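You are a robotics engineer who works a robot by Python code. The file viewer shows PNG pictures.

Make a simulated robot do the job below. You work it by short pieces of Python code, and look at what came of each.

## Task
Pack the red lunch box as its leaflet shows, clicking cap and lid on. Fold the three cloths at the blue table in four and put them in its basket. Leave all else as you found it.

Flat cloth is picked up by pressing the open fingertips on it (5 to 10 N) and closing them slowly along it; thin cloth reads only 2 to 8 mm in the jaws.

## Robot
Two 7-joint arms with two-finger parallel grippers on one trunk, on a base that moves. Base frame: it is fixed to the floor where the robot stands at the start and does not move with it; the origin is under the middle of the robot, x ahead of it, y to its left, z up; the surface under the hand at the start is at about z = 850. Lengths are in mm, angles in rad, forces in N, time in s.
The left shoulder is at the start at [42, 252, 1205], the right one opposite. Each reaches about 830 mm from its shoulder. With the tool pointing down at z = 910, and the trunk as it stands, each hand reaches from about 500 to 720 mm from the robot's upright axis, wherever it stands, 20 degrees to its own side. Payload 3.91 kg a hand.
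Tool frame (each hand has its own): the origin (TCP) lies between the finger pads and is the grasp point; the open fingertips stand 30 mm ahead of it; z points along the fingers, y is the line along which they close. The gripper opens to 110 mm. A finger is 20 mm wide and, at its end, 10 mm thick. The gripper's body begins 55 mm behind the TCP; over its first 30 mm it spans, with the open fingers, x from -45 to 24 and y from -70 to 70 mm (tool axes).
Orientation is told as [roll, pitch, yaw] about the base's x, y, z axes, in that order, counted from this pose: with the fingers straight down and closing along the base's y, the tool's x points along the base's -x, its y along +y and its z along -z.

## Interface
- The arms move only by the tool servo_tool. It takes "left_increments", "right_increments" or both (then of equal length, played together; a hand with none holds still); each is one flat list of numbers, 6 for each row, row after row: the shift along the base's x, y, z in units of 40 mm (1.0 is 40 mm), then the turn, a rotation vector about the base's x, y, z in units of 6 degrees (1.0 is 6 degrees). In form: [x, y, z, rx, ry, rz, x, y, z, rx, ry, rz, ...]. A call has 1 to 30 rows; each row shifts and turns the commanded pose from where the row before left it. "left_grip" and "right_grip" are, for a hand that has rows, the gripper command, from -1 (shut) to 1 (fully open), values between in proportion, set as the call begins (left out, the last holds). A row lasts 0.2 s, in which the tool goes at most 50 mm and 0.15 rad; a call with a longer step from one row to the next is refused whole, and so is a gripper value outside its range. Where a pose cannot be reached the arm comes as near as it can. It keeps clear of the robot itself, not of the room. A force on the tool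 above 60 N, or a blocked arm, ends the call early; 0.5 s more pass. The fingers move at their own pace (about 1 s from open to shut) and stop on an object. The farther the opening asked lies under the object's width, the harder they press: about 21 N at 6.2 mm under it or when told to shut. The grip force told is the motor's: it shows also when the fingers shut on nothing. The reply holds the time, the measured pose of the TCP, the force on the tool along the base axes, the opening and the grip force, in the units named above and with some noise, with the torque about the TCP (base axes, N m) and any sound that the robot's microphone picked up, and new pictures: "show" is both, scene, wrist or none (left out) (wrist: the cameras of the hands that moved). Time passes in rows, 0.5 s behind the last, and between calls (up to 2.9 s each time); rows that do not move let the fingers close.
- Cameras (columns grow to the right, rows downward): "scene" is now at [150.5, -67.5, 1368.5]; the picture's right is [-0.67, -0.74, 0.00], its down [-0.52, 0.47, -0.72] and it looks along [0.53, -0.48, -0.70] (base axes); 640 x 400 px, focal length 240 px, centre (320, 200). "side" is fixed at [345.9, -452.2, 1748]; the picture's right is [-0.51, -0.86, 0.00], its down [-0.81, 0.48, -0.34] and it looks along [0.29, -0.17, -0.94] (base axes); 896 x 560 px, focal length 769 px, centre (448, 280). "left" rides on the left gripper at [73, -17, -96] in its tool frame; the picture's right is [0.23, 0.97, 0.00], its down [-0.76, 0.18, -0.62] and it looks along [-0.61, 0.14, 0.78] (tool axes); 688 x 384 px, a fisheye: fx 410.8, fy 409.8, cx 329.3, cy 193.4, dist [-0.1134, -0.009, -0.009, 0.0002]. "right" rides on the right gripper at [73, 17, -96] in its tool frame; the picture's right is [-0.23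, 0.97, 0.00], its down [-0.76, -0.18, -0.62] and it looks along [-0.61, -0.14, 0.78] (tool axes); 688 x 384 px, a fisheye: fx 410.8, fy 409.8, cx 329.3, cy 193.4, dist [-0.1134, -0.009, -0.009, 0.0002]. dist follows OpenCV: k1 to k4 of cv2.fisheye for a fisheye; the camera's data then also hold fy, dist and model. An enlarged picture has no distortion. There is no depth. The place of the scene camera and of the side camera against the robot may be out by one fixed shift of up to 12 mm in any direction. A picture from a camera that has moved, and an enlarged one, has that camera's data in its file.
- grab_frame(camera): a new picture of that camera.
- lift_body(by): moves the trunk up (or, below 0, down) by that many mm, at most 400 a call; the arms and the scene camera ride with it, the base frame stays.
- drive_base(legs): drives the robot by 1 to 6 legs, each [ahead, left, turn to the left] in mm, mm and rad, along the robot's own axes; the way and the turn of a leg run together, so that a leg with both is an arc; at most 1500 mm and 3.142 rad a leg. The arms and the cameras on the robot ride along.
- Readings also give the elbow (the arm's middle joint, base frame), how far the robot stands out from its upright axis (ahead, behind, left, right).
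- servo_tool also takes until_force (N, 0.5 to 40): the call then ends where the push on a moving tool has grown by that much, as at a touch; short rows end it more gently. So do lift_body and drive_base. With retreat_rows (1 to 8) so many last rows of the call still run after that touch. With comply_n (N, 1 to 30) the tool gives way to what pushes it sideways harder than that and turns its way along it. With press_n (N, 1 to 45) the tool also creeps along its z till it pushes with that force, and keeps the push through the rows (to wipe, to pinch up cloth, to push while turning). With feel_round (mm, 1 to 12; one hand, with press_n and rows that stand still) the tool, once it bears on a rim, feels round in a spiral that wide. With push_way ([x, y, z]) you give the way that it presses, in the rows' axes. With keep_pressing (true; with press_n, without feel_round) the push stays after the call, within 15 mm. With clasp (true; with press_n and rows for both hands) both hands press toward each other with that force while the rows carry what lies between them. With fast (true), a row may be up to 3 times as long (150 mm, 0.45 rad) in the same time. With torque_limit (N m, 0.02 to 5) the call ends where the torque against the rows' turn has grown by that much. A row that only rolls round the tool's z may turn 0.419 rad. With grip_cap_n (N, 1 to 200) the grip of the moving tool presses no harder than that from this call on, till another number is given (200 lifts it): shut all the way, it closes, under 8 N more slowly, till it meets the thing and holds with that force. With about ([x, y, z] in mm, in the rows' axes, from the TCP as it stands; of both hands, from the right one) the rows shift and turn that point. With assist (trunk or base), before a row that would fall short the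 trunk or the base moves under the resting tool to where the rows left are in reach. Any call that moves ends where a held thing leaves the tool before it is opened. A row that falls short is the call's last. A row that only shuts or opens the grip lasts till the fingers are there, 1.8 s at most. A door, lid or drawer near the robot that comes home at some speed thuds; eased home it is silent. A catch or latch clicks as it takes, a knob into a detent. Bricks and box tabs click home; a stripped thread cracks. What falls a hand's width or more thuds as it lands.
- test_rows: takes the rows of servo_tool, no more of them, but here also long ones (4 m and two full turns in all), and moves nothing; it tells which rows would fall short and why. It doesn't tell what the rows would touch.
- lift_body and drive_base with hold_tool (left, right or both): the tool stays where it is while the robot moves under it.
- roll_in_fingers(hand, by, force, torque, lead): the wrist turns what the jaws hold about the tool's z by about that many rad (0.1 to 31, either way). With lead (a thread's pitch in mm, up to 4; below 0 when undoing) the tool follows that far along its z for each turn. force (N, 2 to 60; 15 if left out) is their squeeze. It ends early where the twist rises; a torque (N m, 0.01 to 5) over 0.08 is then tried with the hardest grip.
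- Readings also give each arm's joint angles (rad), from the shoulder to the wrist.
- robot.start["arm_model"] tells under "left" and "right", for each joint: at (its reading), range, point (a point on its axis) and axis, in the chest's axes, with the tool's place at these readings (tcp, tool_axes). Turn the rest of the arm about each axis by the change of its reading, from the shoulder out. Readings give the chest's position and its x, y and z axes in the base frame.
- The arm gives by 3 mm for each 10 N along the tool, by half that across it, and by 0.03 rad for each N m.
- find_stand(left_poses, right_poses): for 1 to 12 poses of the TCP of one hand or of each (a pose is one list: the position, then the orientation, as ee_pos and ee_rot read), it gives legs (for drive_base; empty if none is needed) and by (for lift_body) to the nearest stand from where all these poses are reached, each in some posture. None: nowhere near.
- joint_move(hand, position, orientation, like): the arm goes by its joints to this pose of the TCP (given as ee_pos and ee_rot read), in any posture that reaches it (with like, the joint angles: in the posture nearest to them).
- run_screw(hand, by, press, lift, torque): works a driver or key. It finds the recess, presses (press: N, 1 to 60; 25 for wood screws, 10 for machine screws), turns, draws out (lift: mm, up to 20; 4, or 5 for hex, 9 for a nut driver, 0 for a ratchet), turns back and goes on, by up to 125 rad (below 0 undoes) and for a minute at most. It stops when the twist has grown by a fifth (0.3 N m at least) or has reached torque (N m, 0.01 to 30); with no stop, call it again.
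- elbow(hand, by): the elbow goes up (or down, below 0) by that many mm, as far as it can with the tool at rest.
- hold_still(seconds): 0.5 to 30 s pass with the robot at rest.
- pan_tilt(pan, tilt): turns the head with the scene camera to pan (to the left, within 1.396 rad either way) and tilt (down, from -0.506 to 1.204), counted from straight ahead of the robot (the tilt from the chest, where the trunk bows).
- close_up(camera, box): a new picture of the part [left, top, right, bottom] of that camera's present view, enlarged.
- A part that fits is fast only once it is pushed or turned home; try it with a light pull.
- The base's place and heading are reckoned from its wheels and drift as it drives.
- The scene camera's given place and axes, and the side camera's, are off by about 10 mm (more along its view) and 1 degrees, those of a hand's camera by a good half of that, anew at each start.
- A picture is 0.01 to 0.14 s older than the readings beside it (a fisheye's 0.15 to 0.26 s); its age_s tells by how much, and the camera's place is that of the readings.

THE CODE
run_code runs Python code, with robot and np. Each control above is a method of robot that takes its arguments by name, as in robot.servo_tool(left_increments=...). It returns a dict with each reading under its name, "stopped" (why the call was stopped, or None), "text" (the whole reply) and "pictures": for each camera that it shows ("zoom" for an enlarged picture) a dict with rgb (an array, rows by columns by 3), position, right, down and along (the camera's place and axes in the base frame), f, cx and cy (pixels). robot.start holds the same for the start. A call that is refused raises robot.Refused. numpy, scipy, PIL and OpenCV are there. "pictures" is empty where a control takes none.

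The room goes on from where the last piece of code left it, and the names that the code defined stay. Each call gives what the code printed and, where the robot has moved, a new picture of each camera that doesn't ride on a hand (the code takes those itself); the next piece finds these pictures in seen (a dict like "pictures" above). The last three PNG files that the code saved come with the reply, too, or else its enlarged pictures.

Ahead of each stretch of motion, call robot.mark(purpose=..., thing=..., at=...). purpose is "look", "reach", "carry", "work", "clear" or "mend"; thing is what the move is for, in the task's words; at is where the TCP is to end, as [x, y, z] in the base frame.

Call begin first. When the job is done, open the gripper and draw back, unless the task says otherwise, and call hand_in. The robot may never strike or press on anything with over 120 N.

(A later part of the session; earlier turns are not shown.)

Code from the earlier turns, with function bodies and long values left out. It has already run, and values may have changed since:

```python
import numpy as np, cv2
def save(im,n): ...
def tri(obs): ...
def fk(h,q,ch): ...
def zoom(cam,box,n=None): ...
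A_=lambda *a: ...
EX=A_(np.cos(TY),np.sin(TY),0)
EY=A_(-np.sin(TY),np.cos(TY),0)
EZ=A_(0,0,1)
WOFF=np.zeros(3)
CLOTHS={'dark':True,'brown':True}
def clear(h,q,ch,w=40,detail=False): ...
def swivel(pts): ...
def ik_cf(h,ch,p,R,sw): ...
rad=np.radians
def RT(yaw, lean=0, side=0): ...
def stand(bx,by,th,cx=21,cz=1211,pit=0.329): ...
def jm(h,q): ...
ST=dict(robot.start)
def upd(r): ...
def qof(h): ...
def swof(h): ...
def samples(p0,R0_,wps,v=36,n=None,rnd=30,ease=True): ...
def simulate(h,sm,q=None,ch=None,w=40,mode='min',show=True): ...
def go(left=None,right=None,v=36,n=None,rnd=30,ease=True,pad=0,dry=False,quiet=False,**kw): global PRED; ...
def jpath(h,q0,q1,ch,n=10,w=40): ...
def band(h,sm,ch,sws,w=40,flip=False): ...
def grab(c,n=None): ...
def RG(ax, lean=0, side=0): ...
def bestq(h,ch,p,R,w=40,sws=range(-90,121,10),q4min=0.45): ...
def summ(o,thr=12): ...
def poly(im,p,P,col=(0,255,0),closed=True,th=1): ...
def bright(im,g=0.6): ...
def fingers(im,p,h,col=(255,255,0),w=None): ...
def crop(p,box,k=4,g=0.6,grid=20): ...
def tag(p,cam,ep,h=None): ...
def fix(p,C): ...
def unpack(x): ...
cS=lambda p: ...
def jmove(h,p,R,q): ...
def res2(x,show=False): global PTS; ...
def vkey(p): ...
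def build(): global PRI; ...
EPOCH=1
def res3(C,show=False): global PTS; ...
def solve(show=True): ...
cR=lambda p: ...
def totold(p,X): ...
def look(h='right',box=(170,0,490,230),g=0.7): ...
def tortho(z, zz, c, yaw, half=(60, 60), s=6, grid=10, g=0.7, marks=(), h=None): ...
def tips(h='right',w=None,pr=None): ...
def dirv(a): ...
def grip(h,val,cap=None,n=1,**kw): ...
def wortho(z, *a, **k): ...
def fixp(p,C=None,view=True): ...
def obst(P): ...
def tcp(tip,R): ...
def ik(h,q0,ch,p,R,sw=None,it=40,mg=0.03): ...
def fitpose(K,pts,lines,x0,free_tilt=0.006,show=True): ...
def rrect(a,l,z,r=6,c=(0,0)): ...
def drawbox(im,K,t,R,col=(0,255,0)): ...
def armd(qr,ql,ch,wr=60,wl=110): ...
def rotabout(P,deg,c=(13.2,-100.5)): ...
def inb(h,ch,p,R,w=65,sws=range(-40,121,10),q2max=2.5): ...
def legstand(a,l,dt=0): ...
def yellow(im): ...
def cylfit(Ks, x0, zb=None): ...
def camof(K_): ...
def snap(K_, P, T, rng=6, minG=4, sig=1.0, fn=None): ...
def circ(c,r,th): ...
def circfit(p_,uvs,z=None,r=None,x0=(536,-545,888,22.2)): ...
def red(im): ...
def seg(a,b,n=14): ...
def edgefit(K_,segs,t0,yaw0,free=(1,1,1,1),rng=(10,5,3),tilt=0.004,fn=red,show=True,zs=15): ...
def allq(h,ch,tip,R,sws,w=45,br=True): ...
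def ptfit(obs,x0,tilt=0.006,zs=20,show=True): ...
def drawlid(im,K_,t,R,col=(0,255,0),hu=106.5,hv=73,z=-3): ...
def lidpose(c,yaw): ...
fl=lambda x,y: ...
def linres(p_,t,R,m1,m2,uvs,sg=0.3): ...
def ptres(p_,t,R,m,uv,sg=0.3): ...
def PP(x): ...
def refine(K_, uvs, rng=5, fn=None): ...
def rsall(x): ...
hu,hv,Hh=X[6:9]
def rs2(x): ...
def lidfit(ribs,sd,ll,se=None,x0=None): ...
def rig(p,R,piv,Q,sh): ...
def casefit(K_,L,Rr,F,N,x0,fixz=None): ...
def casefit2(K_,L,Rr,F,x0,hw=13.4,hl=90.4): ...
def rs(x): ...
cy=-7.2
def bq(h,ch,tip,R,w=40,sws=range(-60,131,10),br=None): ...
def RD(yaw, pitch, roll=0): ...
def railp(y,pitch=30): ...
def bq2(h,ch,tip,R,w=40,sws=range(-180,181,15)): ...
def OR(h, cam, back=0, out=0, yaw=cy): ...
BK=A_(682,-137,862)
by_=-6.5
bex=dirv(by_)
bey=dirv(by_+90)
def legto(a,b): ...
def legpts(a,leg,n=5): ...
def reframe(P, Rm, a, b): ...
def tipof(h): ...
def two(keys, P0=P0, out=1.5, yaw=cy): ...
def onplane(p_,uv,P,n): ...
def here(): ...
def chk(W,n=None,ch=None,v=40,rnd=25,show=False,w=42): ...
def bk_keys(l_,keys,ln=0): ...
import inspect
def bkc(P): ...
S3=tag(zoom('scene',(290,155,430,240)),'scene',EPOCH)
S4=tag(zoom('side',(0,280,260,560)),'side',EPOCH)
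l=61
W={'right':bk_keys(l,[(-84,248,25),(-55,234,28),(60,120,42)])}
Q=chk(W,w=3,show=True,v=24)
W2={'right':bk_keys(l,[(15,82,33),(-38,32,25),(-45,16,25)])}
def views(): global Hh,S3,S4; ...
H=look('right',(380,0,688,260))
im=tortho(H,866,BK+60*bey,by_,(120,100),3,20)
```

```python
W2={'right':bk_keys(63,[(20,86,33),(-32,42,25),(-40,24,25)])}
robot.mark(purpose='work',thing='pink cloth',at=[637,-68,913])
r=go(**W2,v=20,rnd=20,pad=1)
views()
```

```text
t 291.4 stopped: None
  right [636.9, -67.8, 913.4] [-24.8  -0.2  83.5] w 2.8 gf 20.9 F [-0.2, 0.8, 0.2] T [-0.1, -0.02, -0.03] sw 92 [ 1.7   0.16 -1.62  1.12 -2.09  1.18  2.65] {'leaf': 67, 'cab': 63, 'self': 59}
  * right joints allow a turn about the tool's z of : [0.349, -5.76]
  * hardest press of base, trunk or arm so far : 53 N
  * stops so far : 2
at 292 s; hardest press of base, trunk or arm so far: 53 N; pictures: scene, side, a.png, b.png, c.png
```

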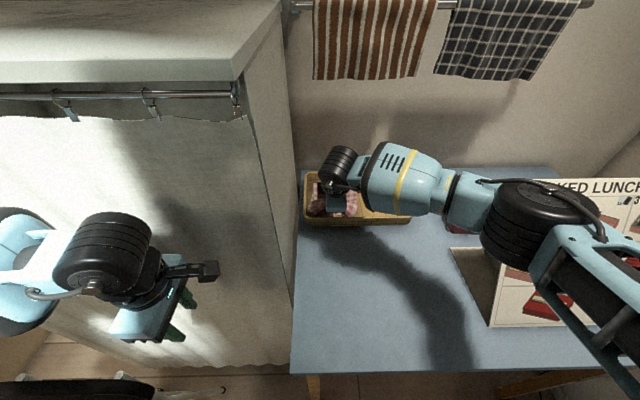

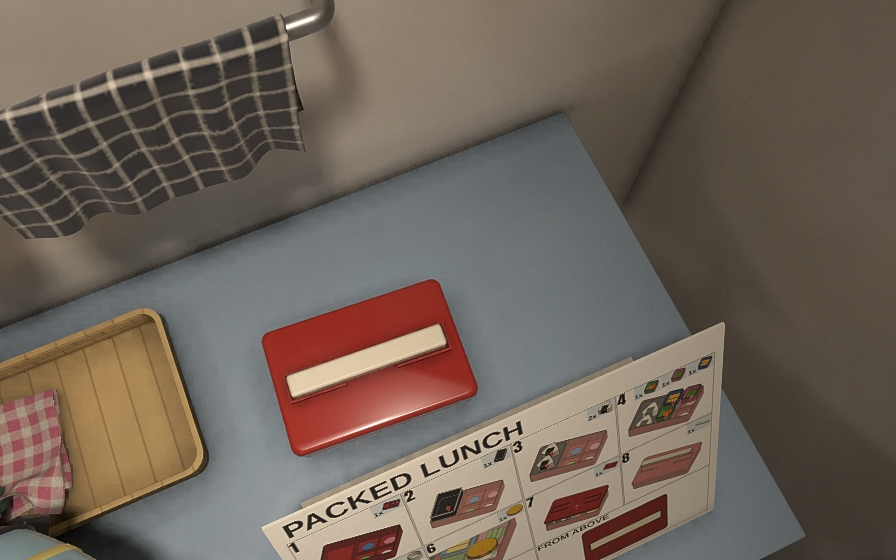

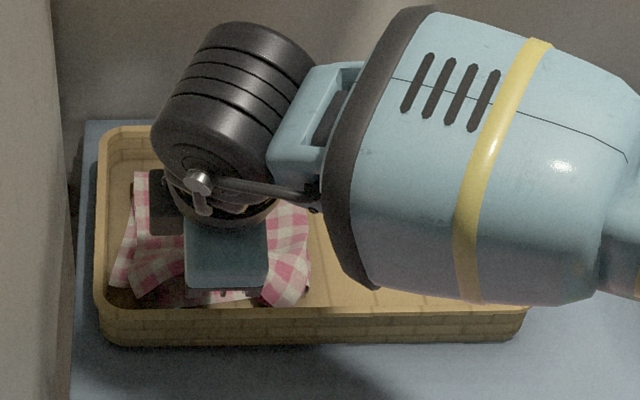

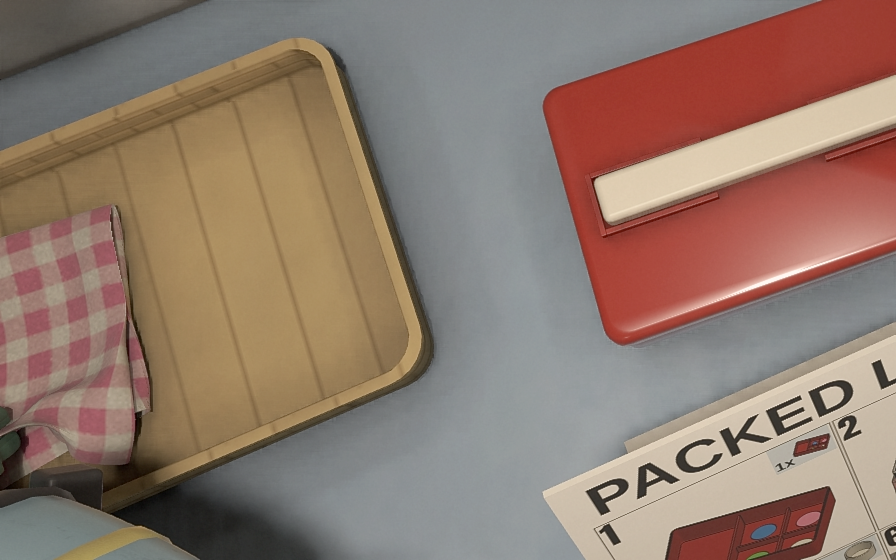

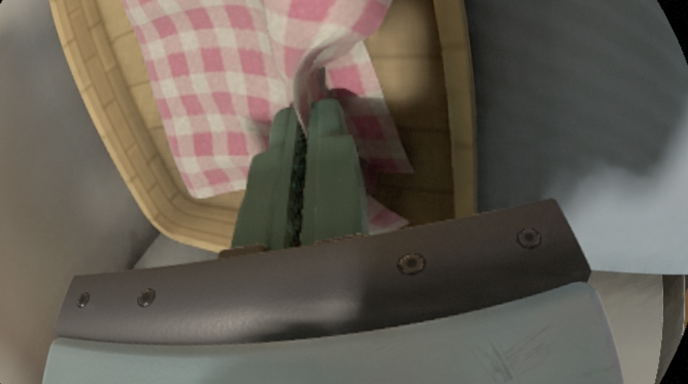

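```python
im=tortho(S4,875,BK,by_,(120,170),3,20,marks=tips('right')); save(im,'a.png')
H=look('right',(100,0,500,300)); im=tortho(H,870,BK+60*bey,by_,(120,100),3,20,marks=tips('right')); save(im,'b.png')
save(bright(H['rgb'],0.7),'c.png')
```

```text
at 292 s; hardest press of base, trunk or arm so far: 53 N; pictures: a.png, b.png, c.png
```

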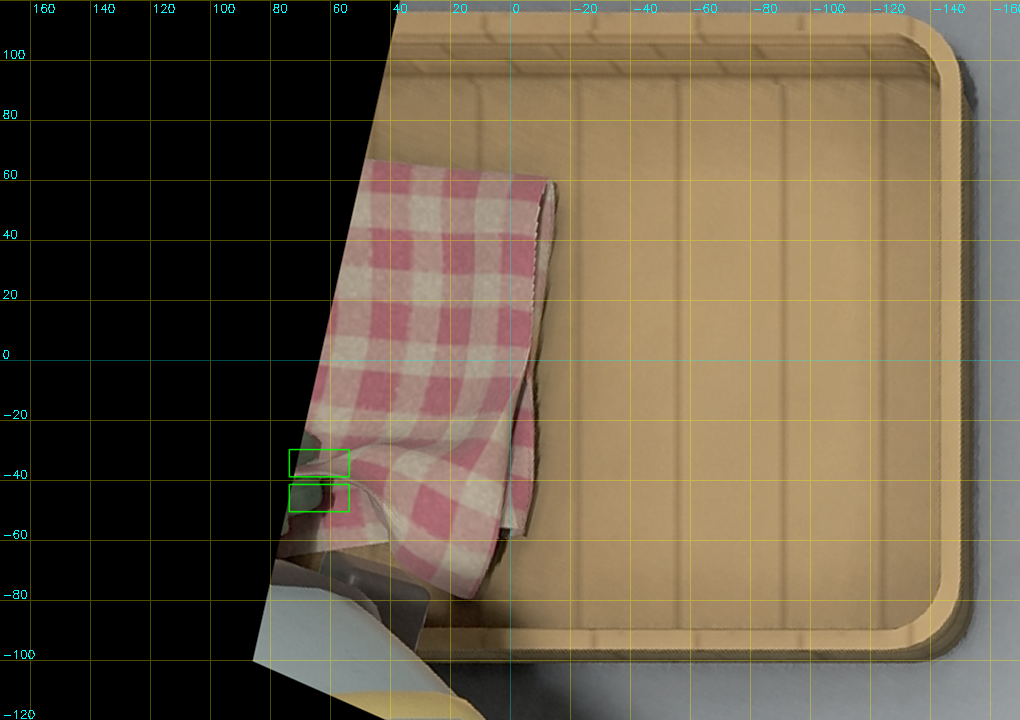

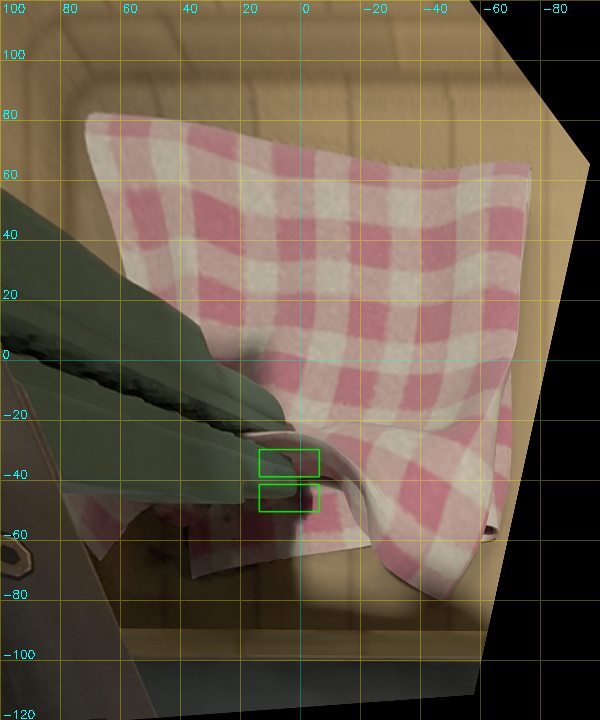

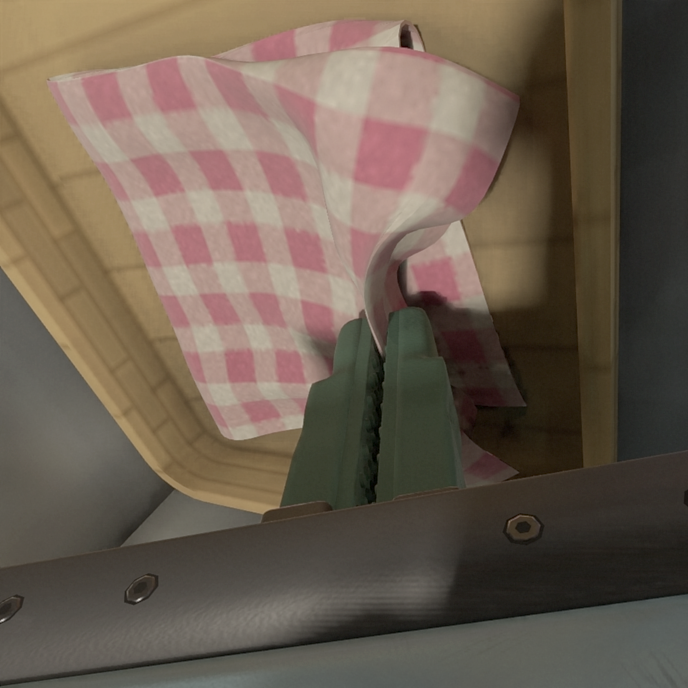

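```python
r=go(right=bk_keys(63,[(-37,14,25)]),v=12,until_force=4)
robot.mark(purpose='clear',thing='pink cloth',at=[575,-62,1010])
r=grip('right',24/55-1)
r=go(right=bk_keys(63,[(-44,40,25),(-95,125,25)]),v=30,rnd=20,pad=1)
views()
S3=tag(zoom('scene',(290,155,430,240)),'scene',EPOCH)
H=look('right',(0,0,480,300)); im=tortho(H,872,BK+60*bey,by_,(120,100),3,20); save(im,'a.png')
```

```text
t 292.9 stopped: None
  right [640.3, -68.7, 903.3] [-24.9  -0.2  83.6] w 2.8 gf 21.1 F [-0.1, 0.7, 0.9] T [-0.09, -0.01, -0.03] sw 92 [ 1.68  0.15 -1.63  1.09 -2.1   1.16  2.64] {'leaf': 68, 'cab': 63, 'self': 58}
  * right joints allow a turn about the tool's z of : [0.349, -5.76]
  * hardest press of base, trunk or arm so far : 53 N
  * stops so far : 2
t 293.5 stopped: None
  right [639.8, -69.2, 903.2] [-25.2   0.1  83.6] w 23.7 gf 0.1 F [-0.1, 0.8, 0.3] T [-0.09, 0.01, -0.06] sw 91 [ 1.69  0.15 -1.63  1.1  -2.11  1.16  2.64] {'leaf': 68, 'cab': 64, 'self': 58}
  * left_mean force : [0.19, -0.3, -0.24]
  * right_mean force : [-0.04, 0.69, 0.47]
  * right joints allow a turn about the tool's z of : [0.349, -5.76]
  * hardest press of base, trunk or arm so far : 53 N
  * stops so far : 2
t 295.1 stopped: None
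  right [582.0, -62.4, 1014.0] [-25.    0.2  83.6] w 23.7 gf 0.0 F [-0.1, 0.9, 0.3] T [-0.11, 0.01, -0.06] sw 91 [ 1.86  0.29 -1.58  1.5  -2.02  1.4   2.81] {'leaf': 79, 'cab': 63, 'self': 73}
  * right joints allow a turn about the tool's z of : [0.175, -5.934]
  * hardest press of base, trunk or arm so far : 53 N
  * stops so far : 2
at 295 s; hardest press of base, trunk or arm so far: 53 N; pictures: scene, side, b.png, c.png, a.png
```

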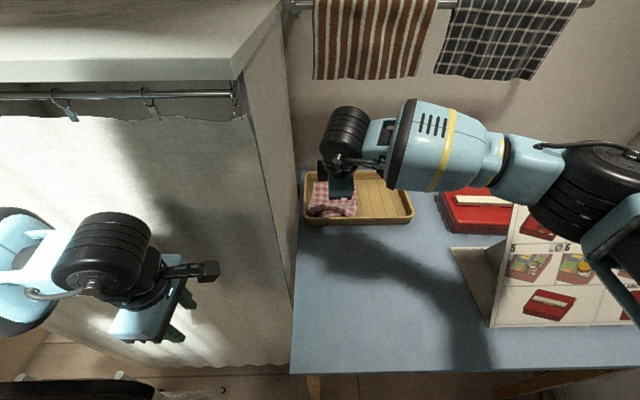

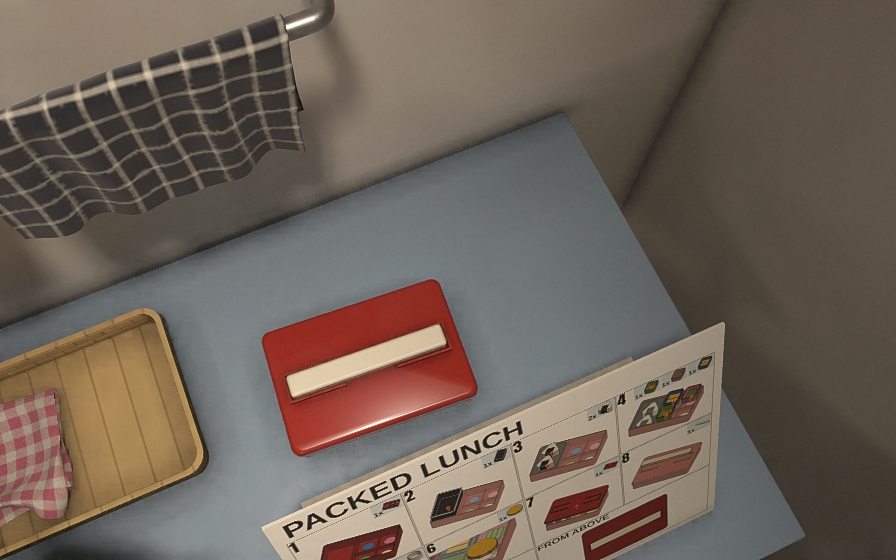

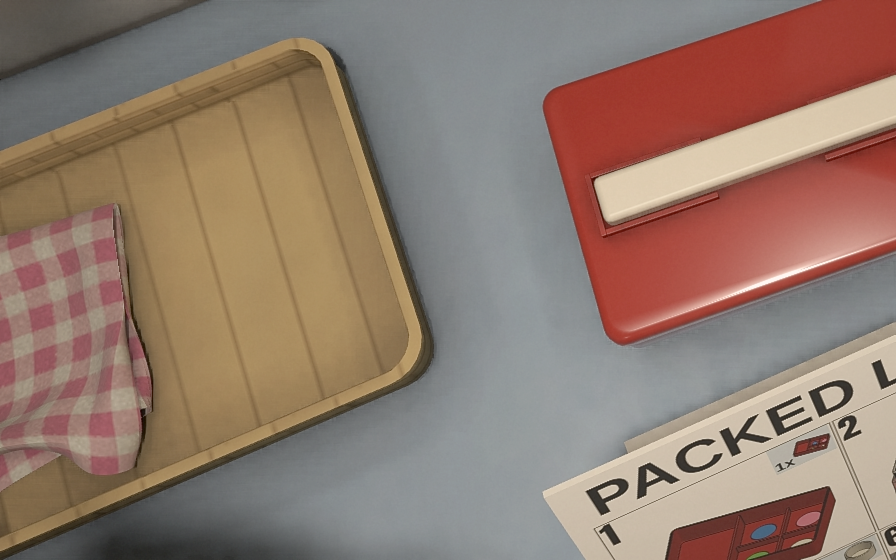

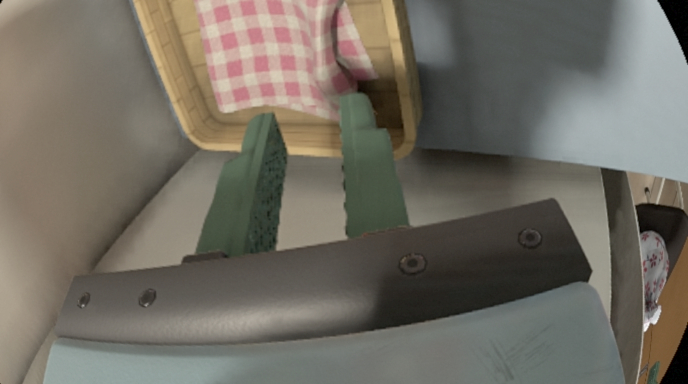

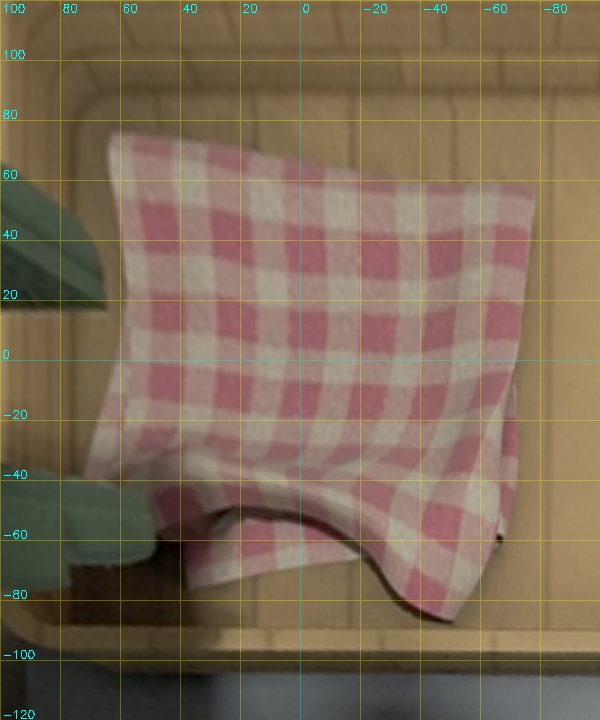

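```python
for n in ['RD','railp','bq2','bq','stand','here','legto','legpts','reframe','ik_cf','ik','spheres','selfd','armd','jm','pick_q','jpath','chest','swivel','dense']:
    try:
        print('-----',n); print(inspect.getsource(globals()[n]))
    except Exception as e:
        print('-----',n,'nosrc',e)
print({k:v for k,v in ST.items() if 'left' not in k and 'right' not in k})
print(WOFF,EX,EY)
```

```text
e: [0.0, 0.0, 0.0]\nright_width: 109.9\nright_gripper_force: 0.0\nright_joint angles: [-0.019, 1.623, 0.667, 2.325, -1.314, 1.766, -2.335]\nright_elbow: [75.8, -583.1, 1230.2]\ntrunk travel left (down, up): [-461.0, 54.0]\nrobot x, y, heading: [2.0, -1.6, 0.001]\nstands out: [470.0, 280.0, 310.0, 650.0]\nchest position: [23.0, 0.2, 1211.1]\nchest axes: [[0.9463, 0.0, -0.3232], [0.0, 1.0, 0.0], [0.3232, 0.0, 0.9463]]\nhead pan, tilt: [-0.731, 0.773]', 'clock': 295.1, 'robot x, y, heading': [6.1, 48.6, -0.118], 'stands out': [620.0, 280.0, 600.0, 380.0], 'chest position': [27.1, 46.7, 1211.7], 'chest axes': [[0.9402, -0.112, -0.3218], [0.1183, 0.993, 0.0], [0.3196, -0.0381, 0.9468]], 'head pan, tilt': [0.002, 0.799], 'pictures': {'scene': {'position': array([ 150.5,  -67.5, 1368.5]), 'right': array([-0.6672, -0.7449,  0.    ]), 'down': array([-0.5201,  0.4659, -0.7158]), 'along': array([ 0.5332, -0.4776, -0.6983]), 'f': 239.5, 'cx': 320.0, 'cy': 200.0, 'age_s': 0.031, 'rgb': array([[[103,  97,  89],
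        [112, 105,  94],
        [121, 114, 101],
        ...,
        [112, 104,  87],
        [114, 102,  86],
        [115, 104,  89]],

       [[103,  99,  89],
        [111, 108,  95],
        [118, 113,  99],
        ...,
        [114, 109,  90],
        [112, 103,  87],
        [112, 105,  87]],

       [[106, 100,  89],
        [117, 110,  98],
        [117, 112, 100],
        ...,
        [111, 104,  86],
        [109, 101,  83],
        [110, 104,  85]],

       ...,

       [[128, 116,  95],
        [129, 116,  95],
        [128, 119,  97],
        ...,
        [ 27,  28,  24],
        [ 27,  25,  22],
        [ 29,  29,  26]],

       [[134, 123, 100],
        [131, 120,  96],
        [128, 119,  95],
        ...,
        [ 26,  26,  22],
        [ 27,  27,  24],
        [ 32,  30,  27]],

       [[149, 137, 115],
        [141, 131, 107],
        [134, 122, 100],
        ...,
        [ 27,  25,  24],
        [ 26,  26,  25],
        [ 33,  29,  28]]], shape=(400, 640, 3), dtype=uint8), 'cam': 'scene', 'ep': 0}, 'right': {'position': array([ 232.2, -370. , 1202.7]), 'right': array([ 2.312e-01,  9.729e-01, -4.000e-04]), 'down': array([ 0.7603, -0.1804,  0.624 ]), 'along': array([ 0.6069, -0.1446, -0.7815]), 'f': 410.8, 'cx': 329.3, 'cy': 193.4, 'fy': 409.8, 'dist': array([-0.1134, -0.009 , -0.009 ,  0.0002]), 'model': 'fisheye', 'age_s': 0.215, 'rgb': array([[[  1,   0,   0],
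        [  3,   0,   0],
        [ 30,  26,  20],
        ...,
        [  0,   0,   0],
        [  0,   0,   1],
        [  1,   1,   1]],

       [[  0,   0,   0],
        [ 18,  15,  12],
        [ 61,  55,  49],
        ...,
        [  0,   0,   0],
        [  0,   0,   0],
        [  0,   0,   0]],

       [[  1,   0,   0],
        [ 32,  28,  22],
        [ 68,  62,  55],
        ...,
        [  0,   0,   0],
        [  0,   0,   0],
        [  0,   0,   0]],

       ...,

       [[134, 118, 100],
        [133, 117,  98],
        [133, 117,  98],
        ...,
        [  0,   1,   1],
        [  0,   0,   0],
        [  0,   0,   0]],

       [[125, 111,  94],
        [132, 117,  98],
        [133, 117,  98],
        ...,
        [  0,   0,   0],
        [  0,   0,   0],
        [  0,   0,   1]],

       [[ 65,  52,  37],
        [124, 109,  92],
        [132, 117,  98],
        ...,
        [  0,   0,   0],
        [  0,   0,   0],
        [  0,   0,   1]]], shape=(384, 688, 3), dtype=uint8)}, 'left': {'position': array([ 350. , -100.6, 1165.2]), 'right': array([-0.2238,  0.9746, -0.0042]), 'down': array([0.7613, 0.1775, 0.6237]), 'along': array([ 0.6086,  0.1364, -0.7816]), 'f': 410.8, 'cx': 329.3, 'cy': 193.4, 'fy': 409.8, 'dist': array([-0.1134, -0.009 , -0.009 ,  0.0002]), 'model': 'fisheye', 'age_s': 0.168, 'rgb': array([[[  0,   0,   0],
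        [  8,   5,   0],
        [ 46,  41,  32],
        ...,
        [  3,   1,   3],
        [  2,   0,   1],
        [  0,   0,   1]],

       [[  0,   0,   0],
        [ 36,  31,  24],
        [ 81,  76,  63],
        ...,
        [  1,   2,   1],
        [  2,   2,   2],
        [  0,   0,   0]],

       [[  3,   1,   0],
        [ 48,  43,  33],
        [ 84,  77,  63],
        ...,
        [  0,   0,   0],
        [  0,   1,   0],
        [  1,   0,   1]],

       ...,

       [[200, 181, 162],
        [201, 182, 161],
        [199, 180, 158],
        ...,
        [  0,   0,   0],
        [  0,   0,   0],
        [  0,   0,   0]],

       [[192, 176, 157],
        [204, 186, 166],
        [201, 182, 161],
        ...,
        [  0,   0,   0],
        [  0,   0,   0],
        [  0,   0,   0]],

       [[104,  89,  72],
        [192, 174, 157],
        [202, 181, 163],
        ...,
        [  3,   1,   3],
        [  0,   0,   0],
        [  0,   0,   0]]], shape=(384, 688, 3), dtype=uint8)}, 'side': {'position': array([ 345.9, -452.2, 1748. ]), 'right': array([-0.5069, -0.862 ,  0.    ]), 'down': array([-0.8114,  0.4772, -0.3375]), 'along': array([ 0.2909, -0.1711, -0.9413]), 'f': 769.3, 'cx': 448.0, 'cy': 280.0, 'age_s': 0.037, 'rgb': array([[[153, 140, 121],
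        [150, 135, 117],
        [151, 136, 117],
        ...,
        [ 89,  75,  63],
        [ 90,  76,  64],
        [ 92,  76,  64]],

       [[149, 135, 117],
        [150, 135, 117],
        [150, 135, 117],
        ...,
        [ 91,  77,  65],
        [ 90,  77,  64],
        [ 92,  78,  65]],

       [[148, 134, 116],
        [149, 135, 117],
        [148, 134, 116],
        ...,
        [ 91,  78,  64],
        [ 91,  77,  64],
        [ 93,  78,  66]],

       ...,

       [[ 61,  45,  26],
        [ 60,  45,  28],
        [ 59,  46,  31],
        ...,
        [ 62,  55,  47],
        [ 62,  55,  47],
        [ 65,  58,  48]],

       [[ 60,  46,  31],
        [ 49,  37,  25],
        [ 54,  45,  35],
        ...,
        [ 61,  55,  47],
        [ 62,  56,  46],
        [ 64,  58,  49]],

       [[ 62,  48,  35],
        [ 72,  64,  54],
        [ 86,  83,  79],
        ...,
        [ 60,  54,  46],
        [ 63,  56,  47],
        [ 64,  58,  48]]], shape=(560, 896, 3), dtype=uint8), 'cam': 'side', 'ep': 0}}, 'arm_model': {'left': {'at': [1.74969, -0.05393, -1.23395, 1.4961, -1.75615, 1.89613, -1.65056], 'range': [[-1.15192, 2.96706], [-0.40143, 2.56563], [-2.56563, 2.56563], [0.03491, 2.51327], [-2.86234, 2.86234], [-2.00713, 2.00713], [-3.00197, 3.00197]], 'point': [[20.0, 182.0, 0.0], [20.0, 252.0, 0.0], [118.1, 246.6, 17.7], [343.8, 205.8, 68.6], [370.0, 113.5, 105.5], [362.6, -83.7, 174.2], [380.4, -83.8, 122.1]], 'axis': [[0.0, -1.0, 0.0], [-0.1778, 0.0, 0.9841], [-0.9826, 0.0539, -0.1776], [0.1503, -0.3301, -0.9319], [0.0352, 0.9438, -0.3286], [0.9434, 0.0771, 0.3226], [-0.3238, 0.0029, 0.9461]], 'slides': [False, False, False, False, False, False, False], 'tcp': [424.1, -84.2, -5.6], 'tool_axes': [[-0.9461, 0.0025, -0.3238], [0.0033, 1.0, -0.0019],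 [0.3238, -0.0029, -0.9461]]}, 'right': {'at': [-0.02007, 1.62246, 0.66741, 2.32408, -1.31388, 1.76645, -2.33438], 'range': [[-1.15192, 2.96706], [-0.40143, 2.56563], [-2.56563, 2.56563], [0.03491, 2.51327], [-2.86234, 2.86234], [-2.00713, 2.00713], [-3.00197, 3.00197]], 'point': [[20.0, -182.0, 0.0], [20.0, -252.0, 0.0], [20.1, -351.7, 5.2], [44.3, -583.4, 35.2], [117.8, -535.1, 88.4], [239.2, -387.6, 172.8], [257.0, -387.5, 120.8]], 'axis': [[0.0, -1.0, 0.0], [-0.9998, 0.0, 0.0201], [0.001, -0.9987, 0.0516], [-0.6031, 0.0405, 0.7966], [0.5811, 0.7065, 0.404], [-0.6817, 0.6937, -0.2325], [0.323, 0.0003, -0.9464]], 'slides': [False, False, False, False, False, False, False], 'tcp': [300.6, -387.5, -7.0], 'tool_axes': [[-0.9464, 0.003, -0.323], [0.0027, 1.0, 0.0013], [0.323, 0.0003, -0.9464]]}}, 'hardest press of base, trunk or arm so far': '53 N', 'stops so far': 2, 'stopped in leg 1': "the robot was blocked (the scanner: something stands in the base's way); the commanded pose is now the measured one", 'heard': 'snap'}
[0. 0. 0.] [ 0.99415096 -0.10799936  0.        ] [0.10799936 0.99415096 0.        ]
at 295 s; hardest press of base, trunk or arm so far: 53 N; pictures: none, as the robot has not moved
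```

```python
A1=tag(zoom('scene',(280,0,450,106)),'scene',EPOCH); save(bright(A1['rgb'],0.7),'a.png')
A2_=tag(zoom('scene',(425,0,595,106)),'scene',EPOCH); save(bright(A2_['rgb'],0.7),'b.png')
A3=tag(zoom('side',(0,0,400,250)),'side',EPOCH); save(bright(A3['rgb'],0.7),'c.png')
print(camof(A1)['position'])
```

```text
[ 168.53408259   34.77006819 1393.30715466]
at 295 s; hardest press of base, trunk or arm so far: 53 N; pictures: a.png, b.png, c.png
```

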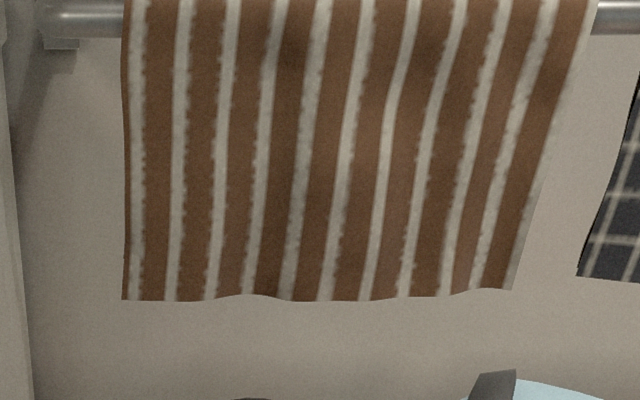

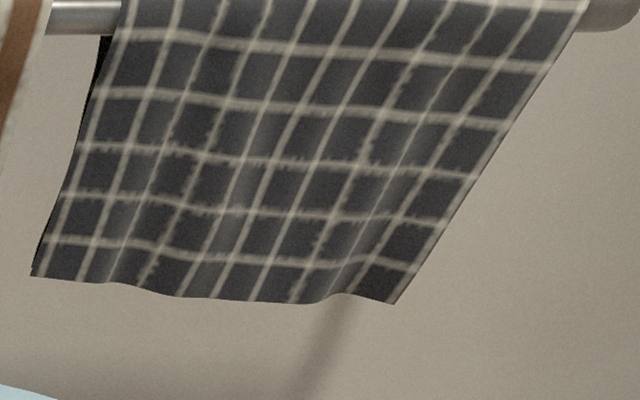

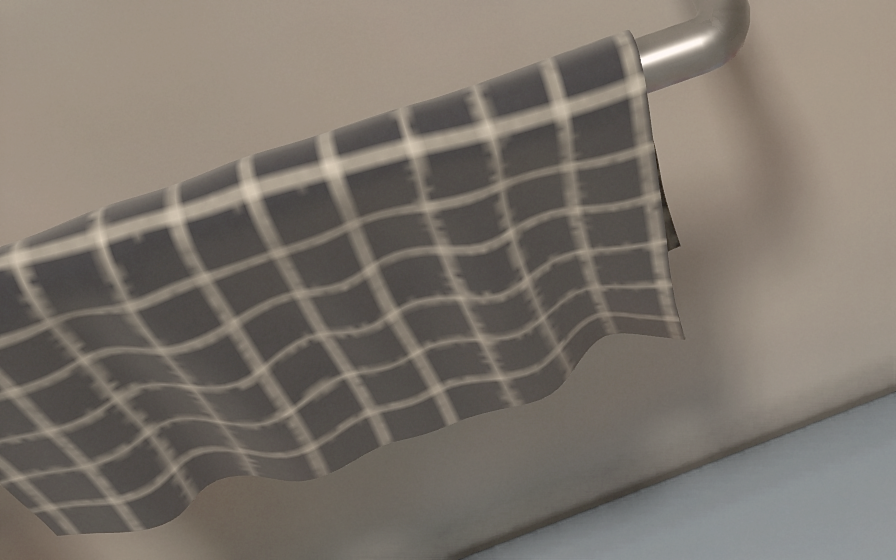

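```python
RA=A_(768,10,1310); rdir=A_(-68,-570,0); rdir/=np.linalg.norm(rdir); rn=np.cross(EZ,rdir)  # rn: toward the wall
print(rn)
def onrail(K_,u,v,off=-11): return onplane(camof(K_),(u,v),RA+off*rn,rn).round(0)
print('brown L top',onrail(A1,124,15),'R top',onrail(A1,595,15),'hem L',onrail(A1,122,300),'hem R',onrail(A1,512,291))
print('rail under edge',onrail(A1,90,38,0),onrail(A1,620,35,0))
print('dark L top',onrail(A2_,118,15),'R top',onrail(A2_,580,15),'hem L',onrail(A2_,32,276),'hem R',onrail(A2_,395,304))
print('side: dark R top',onrail(A3,640,60,-5),'hem R',onrail(A3,684,338),'back hem R',onrail(A3,680,247,11))
print(tri([(camof(A2_),395,304),(camof(A3),684,338)]))
```

```text
[ 0.99295903 -0.11845827  0.        ]
brown L top [ 753.  -27. 1333.] R top [ 724. -264. 1333.] hem L [ 753.  -23. 1197.] hem R [ 725. -260. 1202.]
rail under edge [ 766.  -10. 1323.] [ 733. -286. 1324.]
dark L top [ 720. -299. 1333.] R top [ 692. -534. 1334.] hem L [ 720. -297. 1210.] hem R [ 693. -527. 1194.]
side: dark R top [ 698. -532. 1328.] hem R [ 694. -516. 1179.] back hem R [ 715. -530. 1204.]
(array([ 682.3, -514.6, 1198.5]), array([0.5, 0.5]))
at 295 s; hardest press of base, trunk or arm so far: 53 N; pictures: none, as the robot has not moved
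```

```python
ry=np.degrees(np.arctan2(rn[1],rn[0])); print(ry)
def railc(y,z=1315): return A_(768+(y-10)*68/570,y,z)
CLOTHS['brown']=False
def rail_try(st,yl,yr,cams=('in','in'),backs=(45,55,65),outs=(0,10,20),cz=1211):
    ch=stand(*st,cz=cz)
    for h,y,cam in(('left',yl,cams[0]),('right',yr,cams[1])):
        s=''
        for bk in backs:
            for o in outs:
                R=OR(h,cam,bk,o,ry); s+=' |%d/%d'%(bk,o)+summ(bq2(h,ch,railc(y),R,36,range(-30,151,15)),25)
        print(st,h,s)
for st in[(6,49,-6.8),(13,0,-7),(13,-50,-7),(13,-100,-7),(13,-100,-15)]:
    rail_try(st,-42,-247)
```

```text
-6.803133333503073
(6, 49, -6.8) left  |45/0             - |45/10             - |45/20             - |55/0             - |55/10 18[  30,  75] |55/20  3[  30,  90] |65/0 25[  30,  60] |65/10  6[  30,  75] |65/20-11[  30,  75]
(6, 49, -6.8) right  |45/0 52[  45, 150] |45/10 47[  45, 150] |45/20 41[  45, 150] |55/0 51[  45, 150] |55/10 45[  45, 150] |55/20 40[  45, 150] |65/0 50[  45, 150] |65/10 44[  45, 150] |65/20 38[  45, 150]
(13, 0, -7) left  |45/0             - |45/10 29[  30,  60] |45/20 19[  30,  60] |55/0 34[  30,  60] |55/10 18[  30,  60] |55/20  3[  30,  75] |65/0 25[  30,  60] |65/10  6[  30,  75] |65/20-11[  30,  75]
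(13, 0, -7) right  |45/0 52[  45, 150] |45/10 47[  45, 150] |45/20 41[  45, 150] |55/0 51[  45, 150] |55/10 45[  45, 150] |55/20 40[  45, 150] |65/0 50[  45, 150] |65/10 44[  45, 150] |65/20 38[  45, 150]
(13, -50, -7) left  |45/0 41[  30,  60] |45/10 33[  30,  60] |45/20 19[  45,  75] |55/0 34[  30,  60] |55/10 18[  30,  75] |55/20  3[  45,  90] |65/0 25[  30,  60] |65/10  6[  45,  75] |65/20-11[  45,  90]
(13, -50, -7) right  |45/0 46[  30, 150] |45/10 47[  45, 150] |45/20 41[  45, 150] |55/0 51[  30, 150] |55/10 45[  45, 150] |55/20 40[  45, 150] |65/0 50[  30, 150] |65/10 44[  45, 150] |65/20 38[  45, 150]
(13, -100, -7) left  |45/0 48[  45,  60] |45/10 33[  45,  60] |45/20 19[  45,  75] |55/0 34[  45,  60] |55/10 18[  45,  75] |55/20  3[  45,  90] |65/0 25[  45,  60] |65/10  6[  45,  75] |65/20-11[  45,  90]
(13, -100, -7) right  |45/0 28[  30,  90] |45/10 44[  30, 135] |45/20 41[  30, 150] |55/0 49[  30, 135] |55/10 45[  30, 150] |55/20 40[  30, 150] |65/0 50[  30, 150] |65/10 44[  30, 150] |65/20 38[  30, 150]
(13, -100, -15) left  |45/0 48[  45,  60] |45/10 33[  45,  60] |45/20 19[  45,  75] |55/0 34[  45,  60] |55/10 18[  45,  75] |55/20  3[  60,  75] |65/0 25[  45,  60] |65/10  7[  45,  75] |65/20-11[  60,  90]
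(13, -100, -15) right  |45/0             - |45/10             - |45/20             - |55/0 11[  30,  90] |55/10 27[  45,  90] |55/20 36[  30, 120] |65/0 29[  30,  90] |65/10 42[  30, 120] |65/20 38[  30, 135]
at 295 s; hardest press of base, trunk or arm so far: 53 N; pictures: none, as the robot has not moved
```

```python
def pair(st,yl,yr,cl,cr,bl,br_,ol,orr,swl=45,swr=60,cz=1211,w=36):
    ch=stand(*st,cz=cz); Rl=OR('left',cl,bl,ol,ry); Rr=OR('right',cr,br_,orr,ry)
    a=bq2('left',ch,railc(yl),Rl,w,[swl]); b=bq2('right',ch,railc(yr),Rr,w,[swr])
    if not a or not b: return None
    return a[0][0],b[0][0],int(armd(b[0][2],a[0][2],ch,w,w)),a[0][2].round(2),b[0][2].round(2)
for st in[(13,-30,-7)]:
  for cl,cr in(('in','in'),('in','out'),('out','in')):
    for bk in(50,):
      for ol,orr in((0,0),(0,15),(0,25),(5,20),(-5,25)):
        print(st,cl,cr,bk,ol,orr,pair(st,-42,-247,cl,cr,bk,bk,ol,orr))
print(qof('left').round(2),swof('left'),qof('right').round(2))
```

```text
(13, -30, -7) in in 50 0 0 (41, 51, -5, array([ 2.56,  0.01, -2.19,  0.75,  1.9 , -0.99,  2.29]), array([ 2.51,  0.17, -2.  ,  0.87,  1.67, -1.05,  2.29]))
(13, -30, -7) in in 50 0 15 (41, 43, 33, array([ 2.56,  0.01, -2.19,  0.75,  1.9 , -0.99,  2.29]), array([ 2.53,  0.28, -2.06,  0.92,  2.01, -0.85,  2.05]))
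(13, -30, -7) in in 50 0 25 (41, 37, 60, array([ 2.56,  0.01, -2.19,  0.75,  1.9 , -0.99,  2.29]), array([ 2.52,  0.32, -2.1 ,  0.89,  2.31, -0.77,  1.78]))
(13, -30, -7) in in 50 5 20 (33, 40, 57, array([ 2.57,  0.05, -2.21,  0.81,  1.99, -0.91,  2.24]), array([ 2.53,  0.3 , -2.08,  0.91,  2.15, -0.8 ,  1.93]))
(13, -30, -7) in in 50 -5 25 (35, 37, 51, array([ 2.53, -0.05, -2.18,  0.68,  1.82, -1.07,  2.32]), array([ 2.52,  0.32, -2.1 ,  0.89,  2.31, -0.77,  1.78]))
(13, -30, -7) in out 50 0 0 (41, 51, 56, array([ 2.56,  0.01, -2.19,  0.75,  1.9 , -0.99,  2.29]), array([ 2.51,  0.17, -2.  ,  0.87,  1.67, -1.05, -0.85]))
(13, -30, -7) in out 50 0 15 (41, 43, 84, array([ 2.56,  0.01, -2.19,  0.75,  1.9 , -0.99,  2.29]), array([ 2.53,  0.28, -2.06,  0.92,  2.01, -0.85, -1.09]))
(13, -30, -7) in out 50 0 25 (41, 37, 103, array([ 2.56,  0.01, -2.19,  0.75,  1.9 , -0.99,  2.29]), array([ 2.52,  0.32, -2.1 ,  0.89,  2.31, -0.77, -1.36]))
(13, -30, -7) in out 50 5 20 (33, 40, 106, array([ 2.57,  0.05, -2.21,  0.81,  1.99, -0.91,  2.24]), array([ 2.53,  0.3 , -2.08,  0.91,  2.15, -0.8 , -1.22]))
(13, -30, -7) in out 50 -5 25 (35, 37, 91, array([ 2.53, -0.05, -2.18,  0.68,  1.82, -1.07,  2.32]), array([ 2.52,  0.32, -2.1 ,  0.89,  2.31, -0.77, -1.36]))
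(13, -30, -7) out in 50 0 0 (43, 51, 56, array([ 2.56,  0.01, -2.19,  0.75,  1.9 , -0.99, -0.85]), array([ 2.51,  0.17, -2.  ,  0.87,  1.67, -1.05,  2.29]))
(13, -30, -7) out in 50 0 15 (43, 43, 96, array([ 2.56,  0.01, -2.19,  0.75,  1.9 , -0.99, -0.85]), array([ 2.53,  0.28, -2.06,  0.92,  2.01, -0.85,  2.05]))
(13, -30, -7) out in 50 0 25 (43, 37, 123, array([ 2.56,  0.01, -2.19,  0.75,  1.9 , -0.99, -0.85]), array([ 2.52,  0.32, -2.1 ,  0.89,  2.31, -0.77,  1.78]))
(13, -30, -7) out in 50 5 20 (48, 40, 118, array([ 2.57,  0.05, -2.21,  0.81,  1.99, -0.91, -0.9 ]), array([ 2.53,  0.3 , -2.08,  0.91,  2.15, -0.8 ,  1.93]))
(13, -30, -7) out in 50 -5 25 (35, 37, 108, array([ 2.53, -0.05, -2.18,  0.68,  1.82, -1.07, -0.82]), array([ 2.52,  0.32, -2.1 ,  0.89,  2.31, -0.77,  1.78]))
[ 1.61  1.07 -1.48  2.42 -1.78  1.57 -0.23] 93.14014198426158 [ 1.86  0.29 -1.58  1.5  -2.02  1.4   2.81]
at 295 s; hardest press of base, trunk or arm so far: 53 N; pictures: none, as the robot has not moved
```

```python
def natq(h,ch,p,R,sw):
    c=[q for q in ik_cf(h,ch,np.array(p,float),R,rad(sw if h=='right' else -sw)) if q[5]>0 and q[0]>0.5]
    return c[0] if c else None
def chain(ch,Q0,W,w=20,v=40,show=False,skip=('rail',)):
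    st={h:fk(h,Q0[h],ch)[:2] for h in W}
    n=max(len(samples(*st[h],W[h],v,None,25)) for h in W); Q={}
    for h in W:
        sm=samples(*st[h],W[h],v,n,25); Q[h]=simulate(h,sm,q=Q0[h],ch=ch,w=w,show=show)
        err=max(np.linalg.norm(fk(h,q,ch)[0]-s_[0]) for q,s_ in zip(Q[h],sm)); mn={}
        for q in Q[h]:
            for k,x in clear(h,q,ch,w,True).items(): mn[k]=min(mn.get(k,99),x)
        print('  ',h,'err %.0f'%err,mn,'jm %.2f'%min(jm(h,q) for q in Q[h]),Q[h][-1].round(2),'sw %.0f'%abs(np.degrees(swivel(fk(h,Q[h][-1],ch)[2]))))
    if len(W)==2: print('   arms',int(min(armd(a,b,ch,w,w) for a,b in zip(Q['right'],Q['left']))))
    return {h:Q[h][-1] for h in W}
rl=np.cross(EZ,rn)
def pk(PL,back,gap=205,ol=0,orr=20,yaw=ry):
    Rl=OR('left','in',back,ol,yaw);Rr=OR('right','in',back,orr,yaw); PL=np.array(PL,float)
    return (tcp(PL,Rl),Rl),(tcp(PL-gap*dirv(yaw+90),Rr),Rr)
def mk(keys,**kw):
    K=[pk(*k[:2],**{**kw,**(k[2] if len(k)>2 else {})}) for k in keys]; return {'left':[k[0] for k in K],'right':[k[1] for k in K]}
G=railc(-42)
for st in[(13,0,-7),(13,-30,-7),(13,-60,-7),(13,-100,-7)]:
  for swl in(40,55):
    ch=stand(*st); a,b=pk(G,52)
    Q0={'left':natq('left',ch,*a,swl),'right':natq('right',ch,*b,60)}
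    print(st,swl)
    if Q0['left'] is None or Q0['right'] is None: continue
    W=mk([(G-25*rn+21*EZ,52),(G-160*rn+50*EZ,52),((520,-20,1200),45),((500,-10,990),38),((385,0,868),30)])
    chain(ch,Q0,W)
```

```text
(13, 0, -7) 40
   left err 0 {'cab': -8, 'rail': 39, 'self': 25, 'table': 64} jm 0.03 [ 2.28 -0.08 -2.41  2.23 -2.27  1.07  1.  ] sw 42
   right err 0 {'rail': 37, 'dark': 53, 'leaf': 41, 'table': 52} jm 0.03 [ 2.    0.9  -2.36  2.44 -2.83  0.86  0.4 ] sw 66
   arms 45
(13, 0, -7) 55
   left err 0 {'cab': -15, 'rail': 39, 'self': 34, 'table': 64} jm 0.11 [ 2.21 -0.01 -2.36  2.23 -2.28  1.15  0.92] sw 48
   right err 0 {'rail': 37, 'dark': 53, 'leaf': 41, 'table': 52} jm 0.03 [ 2.    0.9  -2.36  2.44 -2.83  0.86  0.4 ] sw 66
   arms 45
(13, -30, -7) 40
   left err 0 {'cab': -17, 'rail': 39, 'self': 42, 'table': 64} jm 0.03 [ 2.23  0.05 -2.42  2.31 -2.35  1.14  0.96] sw 46
   right err 0 {'rail': 37, 'dark': 53, 'leaf': 41, 'table': 52} jm 0.03 [ 1.97  0.78 -2.33  2.44 -2.83  0.94  0.49] sw 67
   arms 45
(13, -30, -7) 55
   left err 0 {'cab': -19, 'rail': 39, 'self': 47, 'table': 64} jm 0.08 [ 2.19  0.09 -2.38  2.31 -2.35  1.19  0.91] sw 50
   right err 0 {'rail': 37, 'dark': 53, 'leaf': 41, 'table': 52} jm 0.03 [ 1.97  0.78 -2.33  2.44 -2.83  0.94  0.49] sw 67
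   arms 45
(13, -60, -7) 40
   left err 0 {'cab': -20, 'rail': 39, 'self': 59, 'table': 64} jm 0.03 [ 2.19  0.18 -2.43  2.37 -2.43  1.2   0.9 ] sw 50
   right err 0 {'rail': 37, 'dark': 53, 'self': 79, 'leaf': 41, 'table': 52} jm 0.03 [ 2.    0.63 -2.35  2.43 -2.83  1.    0.63] sw 65
   arms 45
(13, -60, -7) 55
   left err 0 {'cab': -20, 'rail': 39, 'self': 61, 'table': 64} jm 0.05 [ 2.17  0.19 -2.41  2.37 -2.43  1.21  0.89] sw 51
   right err 0 {'rail': 37, 'dark': 53, 'self': 79, 'leaf': 41, 'table': 52} jm 0.03 [ 2.    0.63 -2.35  2.43 -2.83  1.    0.63] sw 65
   arms 45
(13, -100, -7) 40
   left err 0 {'cab': -15, 'rail': 39, 'self': 74, 'table': 64} jm 0.03 [ 2.14  0.37 -2.44  2.45 -2.53  1.25  0.8 ] sw 55
   right err 0 {'rail': 37, 'dark': 53, 'self': 71, 'leaf': 41, 'table': 52} jm 0.03 [ 2.04  0.42 -2.36  2.39 -2.8   1.04  0.8 ] sw 61
   arms 45
(13, -100, -7) 55
   left err 0 {'cab': -15, 'rail': 39, 'self': 78, 'table': 64} jm 0.03 [ 2.14  0.37 -2.44  2.45 -2.53  1.25  0.8 ] sw 55
   right err 0 {'rail': 37, 'dark': 53, 'self': 71, 'leaf': 41, 'table': 52} jm 0.03 [ 2.04  0.42 -2.36  2.39 -2.8   1.04  0.8 ] sw 61
   arms 45
at 295 s; hardest press of base, trunk or arm so far: 53 N; pictures: none, as the robot has not moved
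```

```python
def bkk(l_,keys,cam='in',ln=0): return [(tcp(BK+s_*bex+l_*bey+z_*EZ,OR('right',cam,bk,ln,by_)),OR('right',cam,bk,ln,by_)) for s_,z_,bk in keys]
def full(st,C,swl=45,swr=60,l_=-68,show=False):
    ch=stand(*st); a,b=pk(G,52)
    Q0={'left':natq('left',ch,*a,swl),'right':natq('right',ch,*b,swr)}
    print(st,C,swl,swr)
    Q1=chain(ch,Q0,mk([(G-25*rn+21*EZ,52),(G-190*rn+60*EZ-20*rl,52)]))
    ch=stand(*C)
    Q2=chain(ch,Q1,mk([((440,-30,1250),40),((440,-10,990),28),((315,5,868),14)]),show=show)
    # right hand: pinch and basket
    Rp=RT(cy+180,0); pp=A_(360,-208,0); p2,R2=fk('right',Q2['right'],ch)[:2]
    way=[(p2+A_(-5,0,50),R2),(tcp(pp+910*EZ,Rp),Rp),(tcp(pp+858*EZ,Rp),Rp)]
    Q3=chain(ch,{'right':Q2['right']},{'right':way},w=44)
    way=[(tcp((365,-165,990),RT(176,0)),RT(176,0)),(tcp((420,-160,1110),RT(195,0,0)),RT(195,0,0)),(tcp((500,-180,1165),OR('right','in',14,0,by_-30)),OR('right','in',14,0,by_-30))]+bkk(l_,[(-75,295,25),(-84,248,25),(-55,234,28),(60,120,48),(20,86,38),(-32,42,28),(-37,14,28)])
    Q4=chain(ch,Q3,{'right':way},w=10,show=show)
for C in[(-50,20,-7),(-60,45,-7),(-40,45,-7),(-50,20,0)]:
    full((13,-30,-7),C)
```

```text
(13, -30, -7) (-50, 20, -7) 45 60
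   left err 0 {'cab': 46, 'rail': 38, 'self': 52} jm 0.03 [ 2.94  0.28 -1.99  1.56 -1.43  1.19 -0.34] sw 45
   right err 0 {'rail': 36, 'dark': 52} jm 0.03 [ 2.94  0.69 -2.04  1.72 -1.28  0.89 -0.7 ] sw 67
   arms 45
   left err 0 {'cab': 30, 'self': 37} jm 0.04 [ 2.27  0.02 -2.33  2.1  -1.88  0.86  0.58] sw 46
   right err 0 {'leaf': 45, 'table': 74} jm 0.03 [ 2.18  0.89 -2.43  2.34 -2.24  0.64  0.08] sw 62
   arms 45
   right err 0 {'leaf': 47} jm 0.10 [ 2.1   0.58 -2.23  1.9  -1.58  1.    1.27] sw 62
   right err 0 {'leaf': 23, 'self': 57, 'table': 76} jm 0.35 [ 1.86  0.23 -2.    0.98 -1.77  0.85 -0.64] sw 68
(13, -30, -7) (-60, 45, -7) 45 60
   left err 0 {'cab': 46, 'rail': 38, 'self': 52} jm 0.03 [ 2.94  0.28 -1.99  1.56 -1.43  1.19 -0.34] sw 45
   right err 0 {'rail': 36, 'dark': 52} jm 0.03 [ 2.94  0.69 -2.04  1.72 -1.28  0.89 -0.7 ] sw 67
   arms 45
   left err 0 {'cab': 30, 'self': 29} jm 0.04 [ 2.27 -0.04 -2.32  2.01 -1.8   0.84  0.52] sw 45
   right err 0 {'leaf': 45, 'table': 74} jm 0.03 [ 2.22  0.95 -2.47  2.29 -2.14  0.59 -0.07] sw 61
   arms 45
   right err 0 {'leaf': 47} jm 0.08 [ 2.13  0.61 -2.28  1.86 -1.54  0.97  1.18] sw 59
   right err 0 {'leaf': 33, 'self': 56, 'table': 76} jm 0.30 [ 1.86  0.24 -2.02  0.91 -1.69  0.82 -0.74] sw 67
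(13, -30, -7) (-40, 45, -7) 45 60
   left err 0 {'cab': 46, 'rail': 38, 'self': 52} jm 0.03 [ 2.94  0.28 -1.99  1.56 -1.43  1.19 -0.34] sw 45
   right err 0 {'rail': 36, 'dark': 52} jm 0.03 [ 2.94  0.69 -2.04  1.72 -1.28  0.89 -0.7 ] sw 67
   arms 45
   left err 0 {'cab': 29, 'self': 25} jm 0.03 [ 2.28 -0.07 -2.31  2.05 -1.83  0.85  0.6 ] sw 45
   right err 0 {'leaf': 45, 'table': 74} jm 0.03 [ 2.2   1.   -2.46  2.35 -2.2   0.64 -0.05] sw 63
   arms 45
   right err 0 {'leaf': 47} jm 0.08 [ 2.11  0.66 -2.25  1.94 -1.61  1.    1.24] sw 62
   right err 0 {'leaf': 23, 'self': 67, 'table': 76} jm 0.33 [ 1.88  0.31 -2.01  1.06 -1.79  0.83 -0.63] sw 68
(13, -30, -7) (-50, 20, 0) 45 60
   left err 0 {'cab': 46, 'rail': 38, 'self': 52} jm 0.03 [ 2.94  0.28 -1.99  1.56 -1.43  1.19 -0.34] sw 45
   right err 0 {'rail': 36, 'dark': 52} jm 0.03 [ 2.94  0.69 -2.04  1.72 -1.28  0.89 -0.7 ] sw 67
   arms 45
   left err 0 {'cab': 30, 'self': 22} jm 0.04 [ 2.28 -0.1  -2.3   2.   -1.8   0.82  0.46] sw 45
   right err 0 {'leaf': 45, 'table': 74} jm 0.03 [ 2.16  1.12 -2.44  2.43 -2.31  0.73  0.07] sw 66
   arms 42
   right err 6 {'leaf': 47} jm 0.03 [ 2.1   0.77 -2.24  2.02 -1.67  1.03  1.36] sw 65
   right err 0 {'leaf': 11, 'table': 76} jm 0.35 [ 1.9   0.44 -2.03  1.2  -1.86  0.86 -0.49] sw 68
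at 295 s; hardest press of base, trunk or arm so far: 53 N; pictures: none, as the robot has not moved
```

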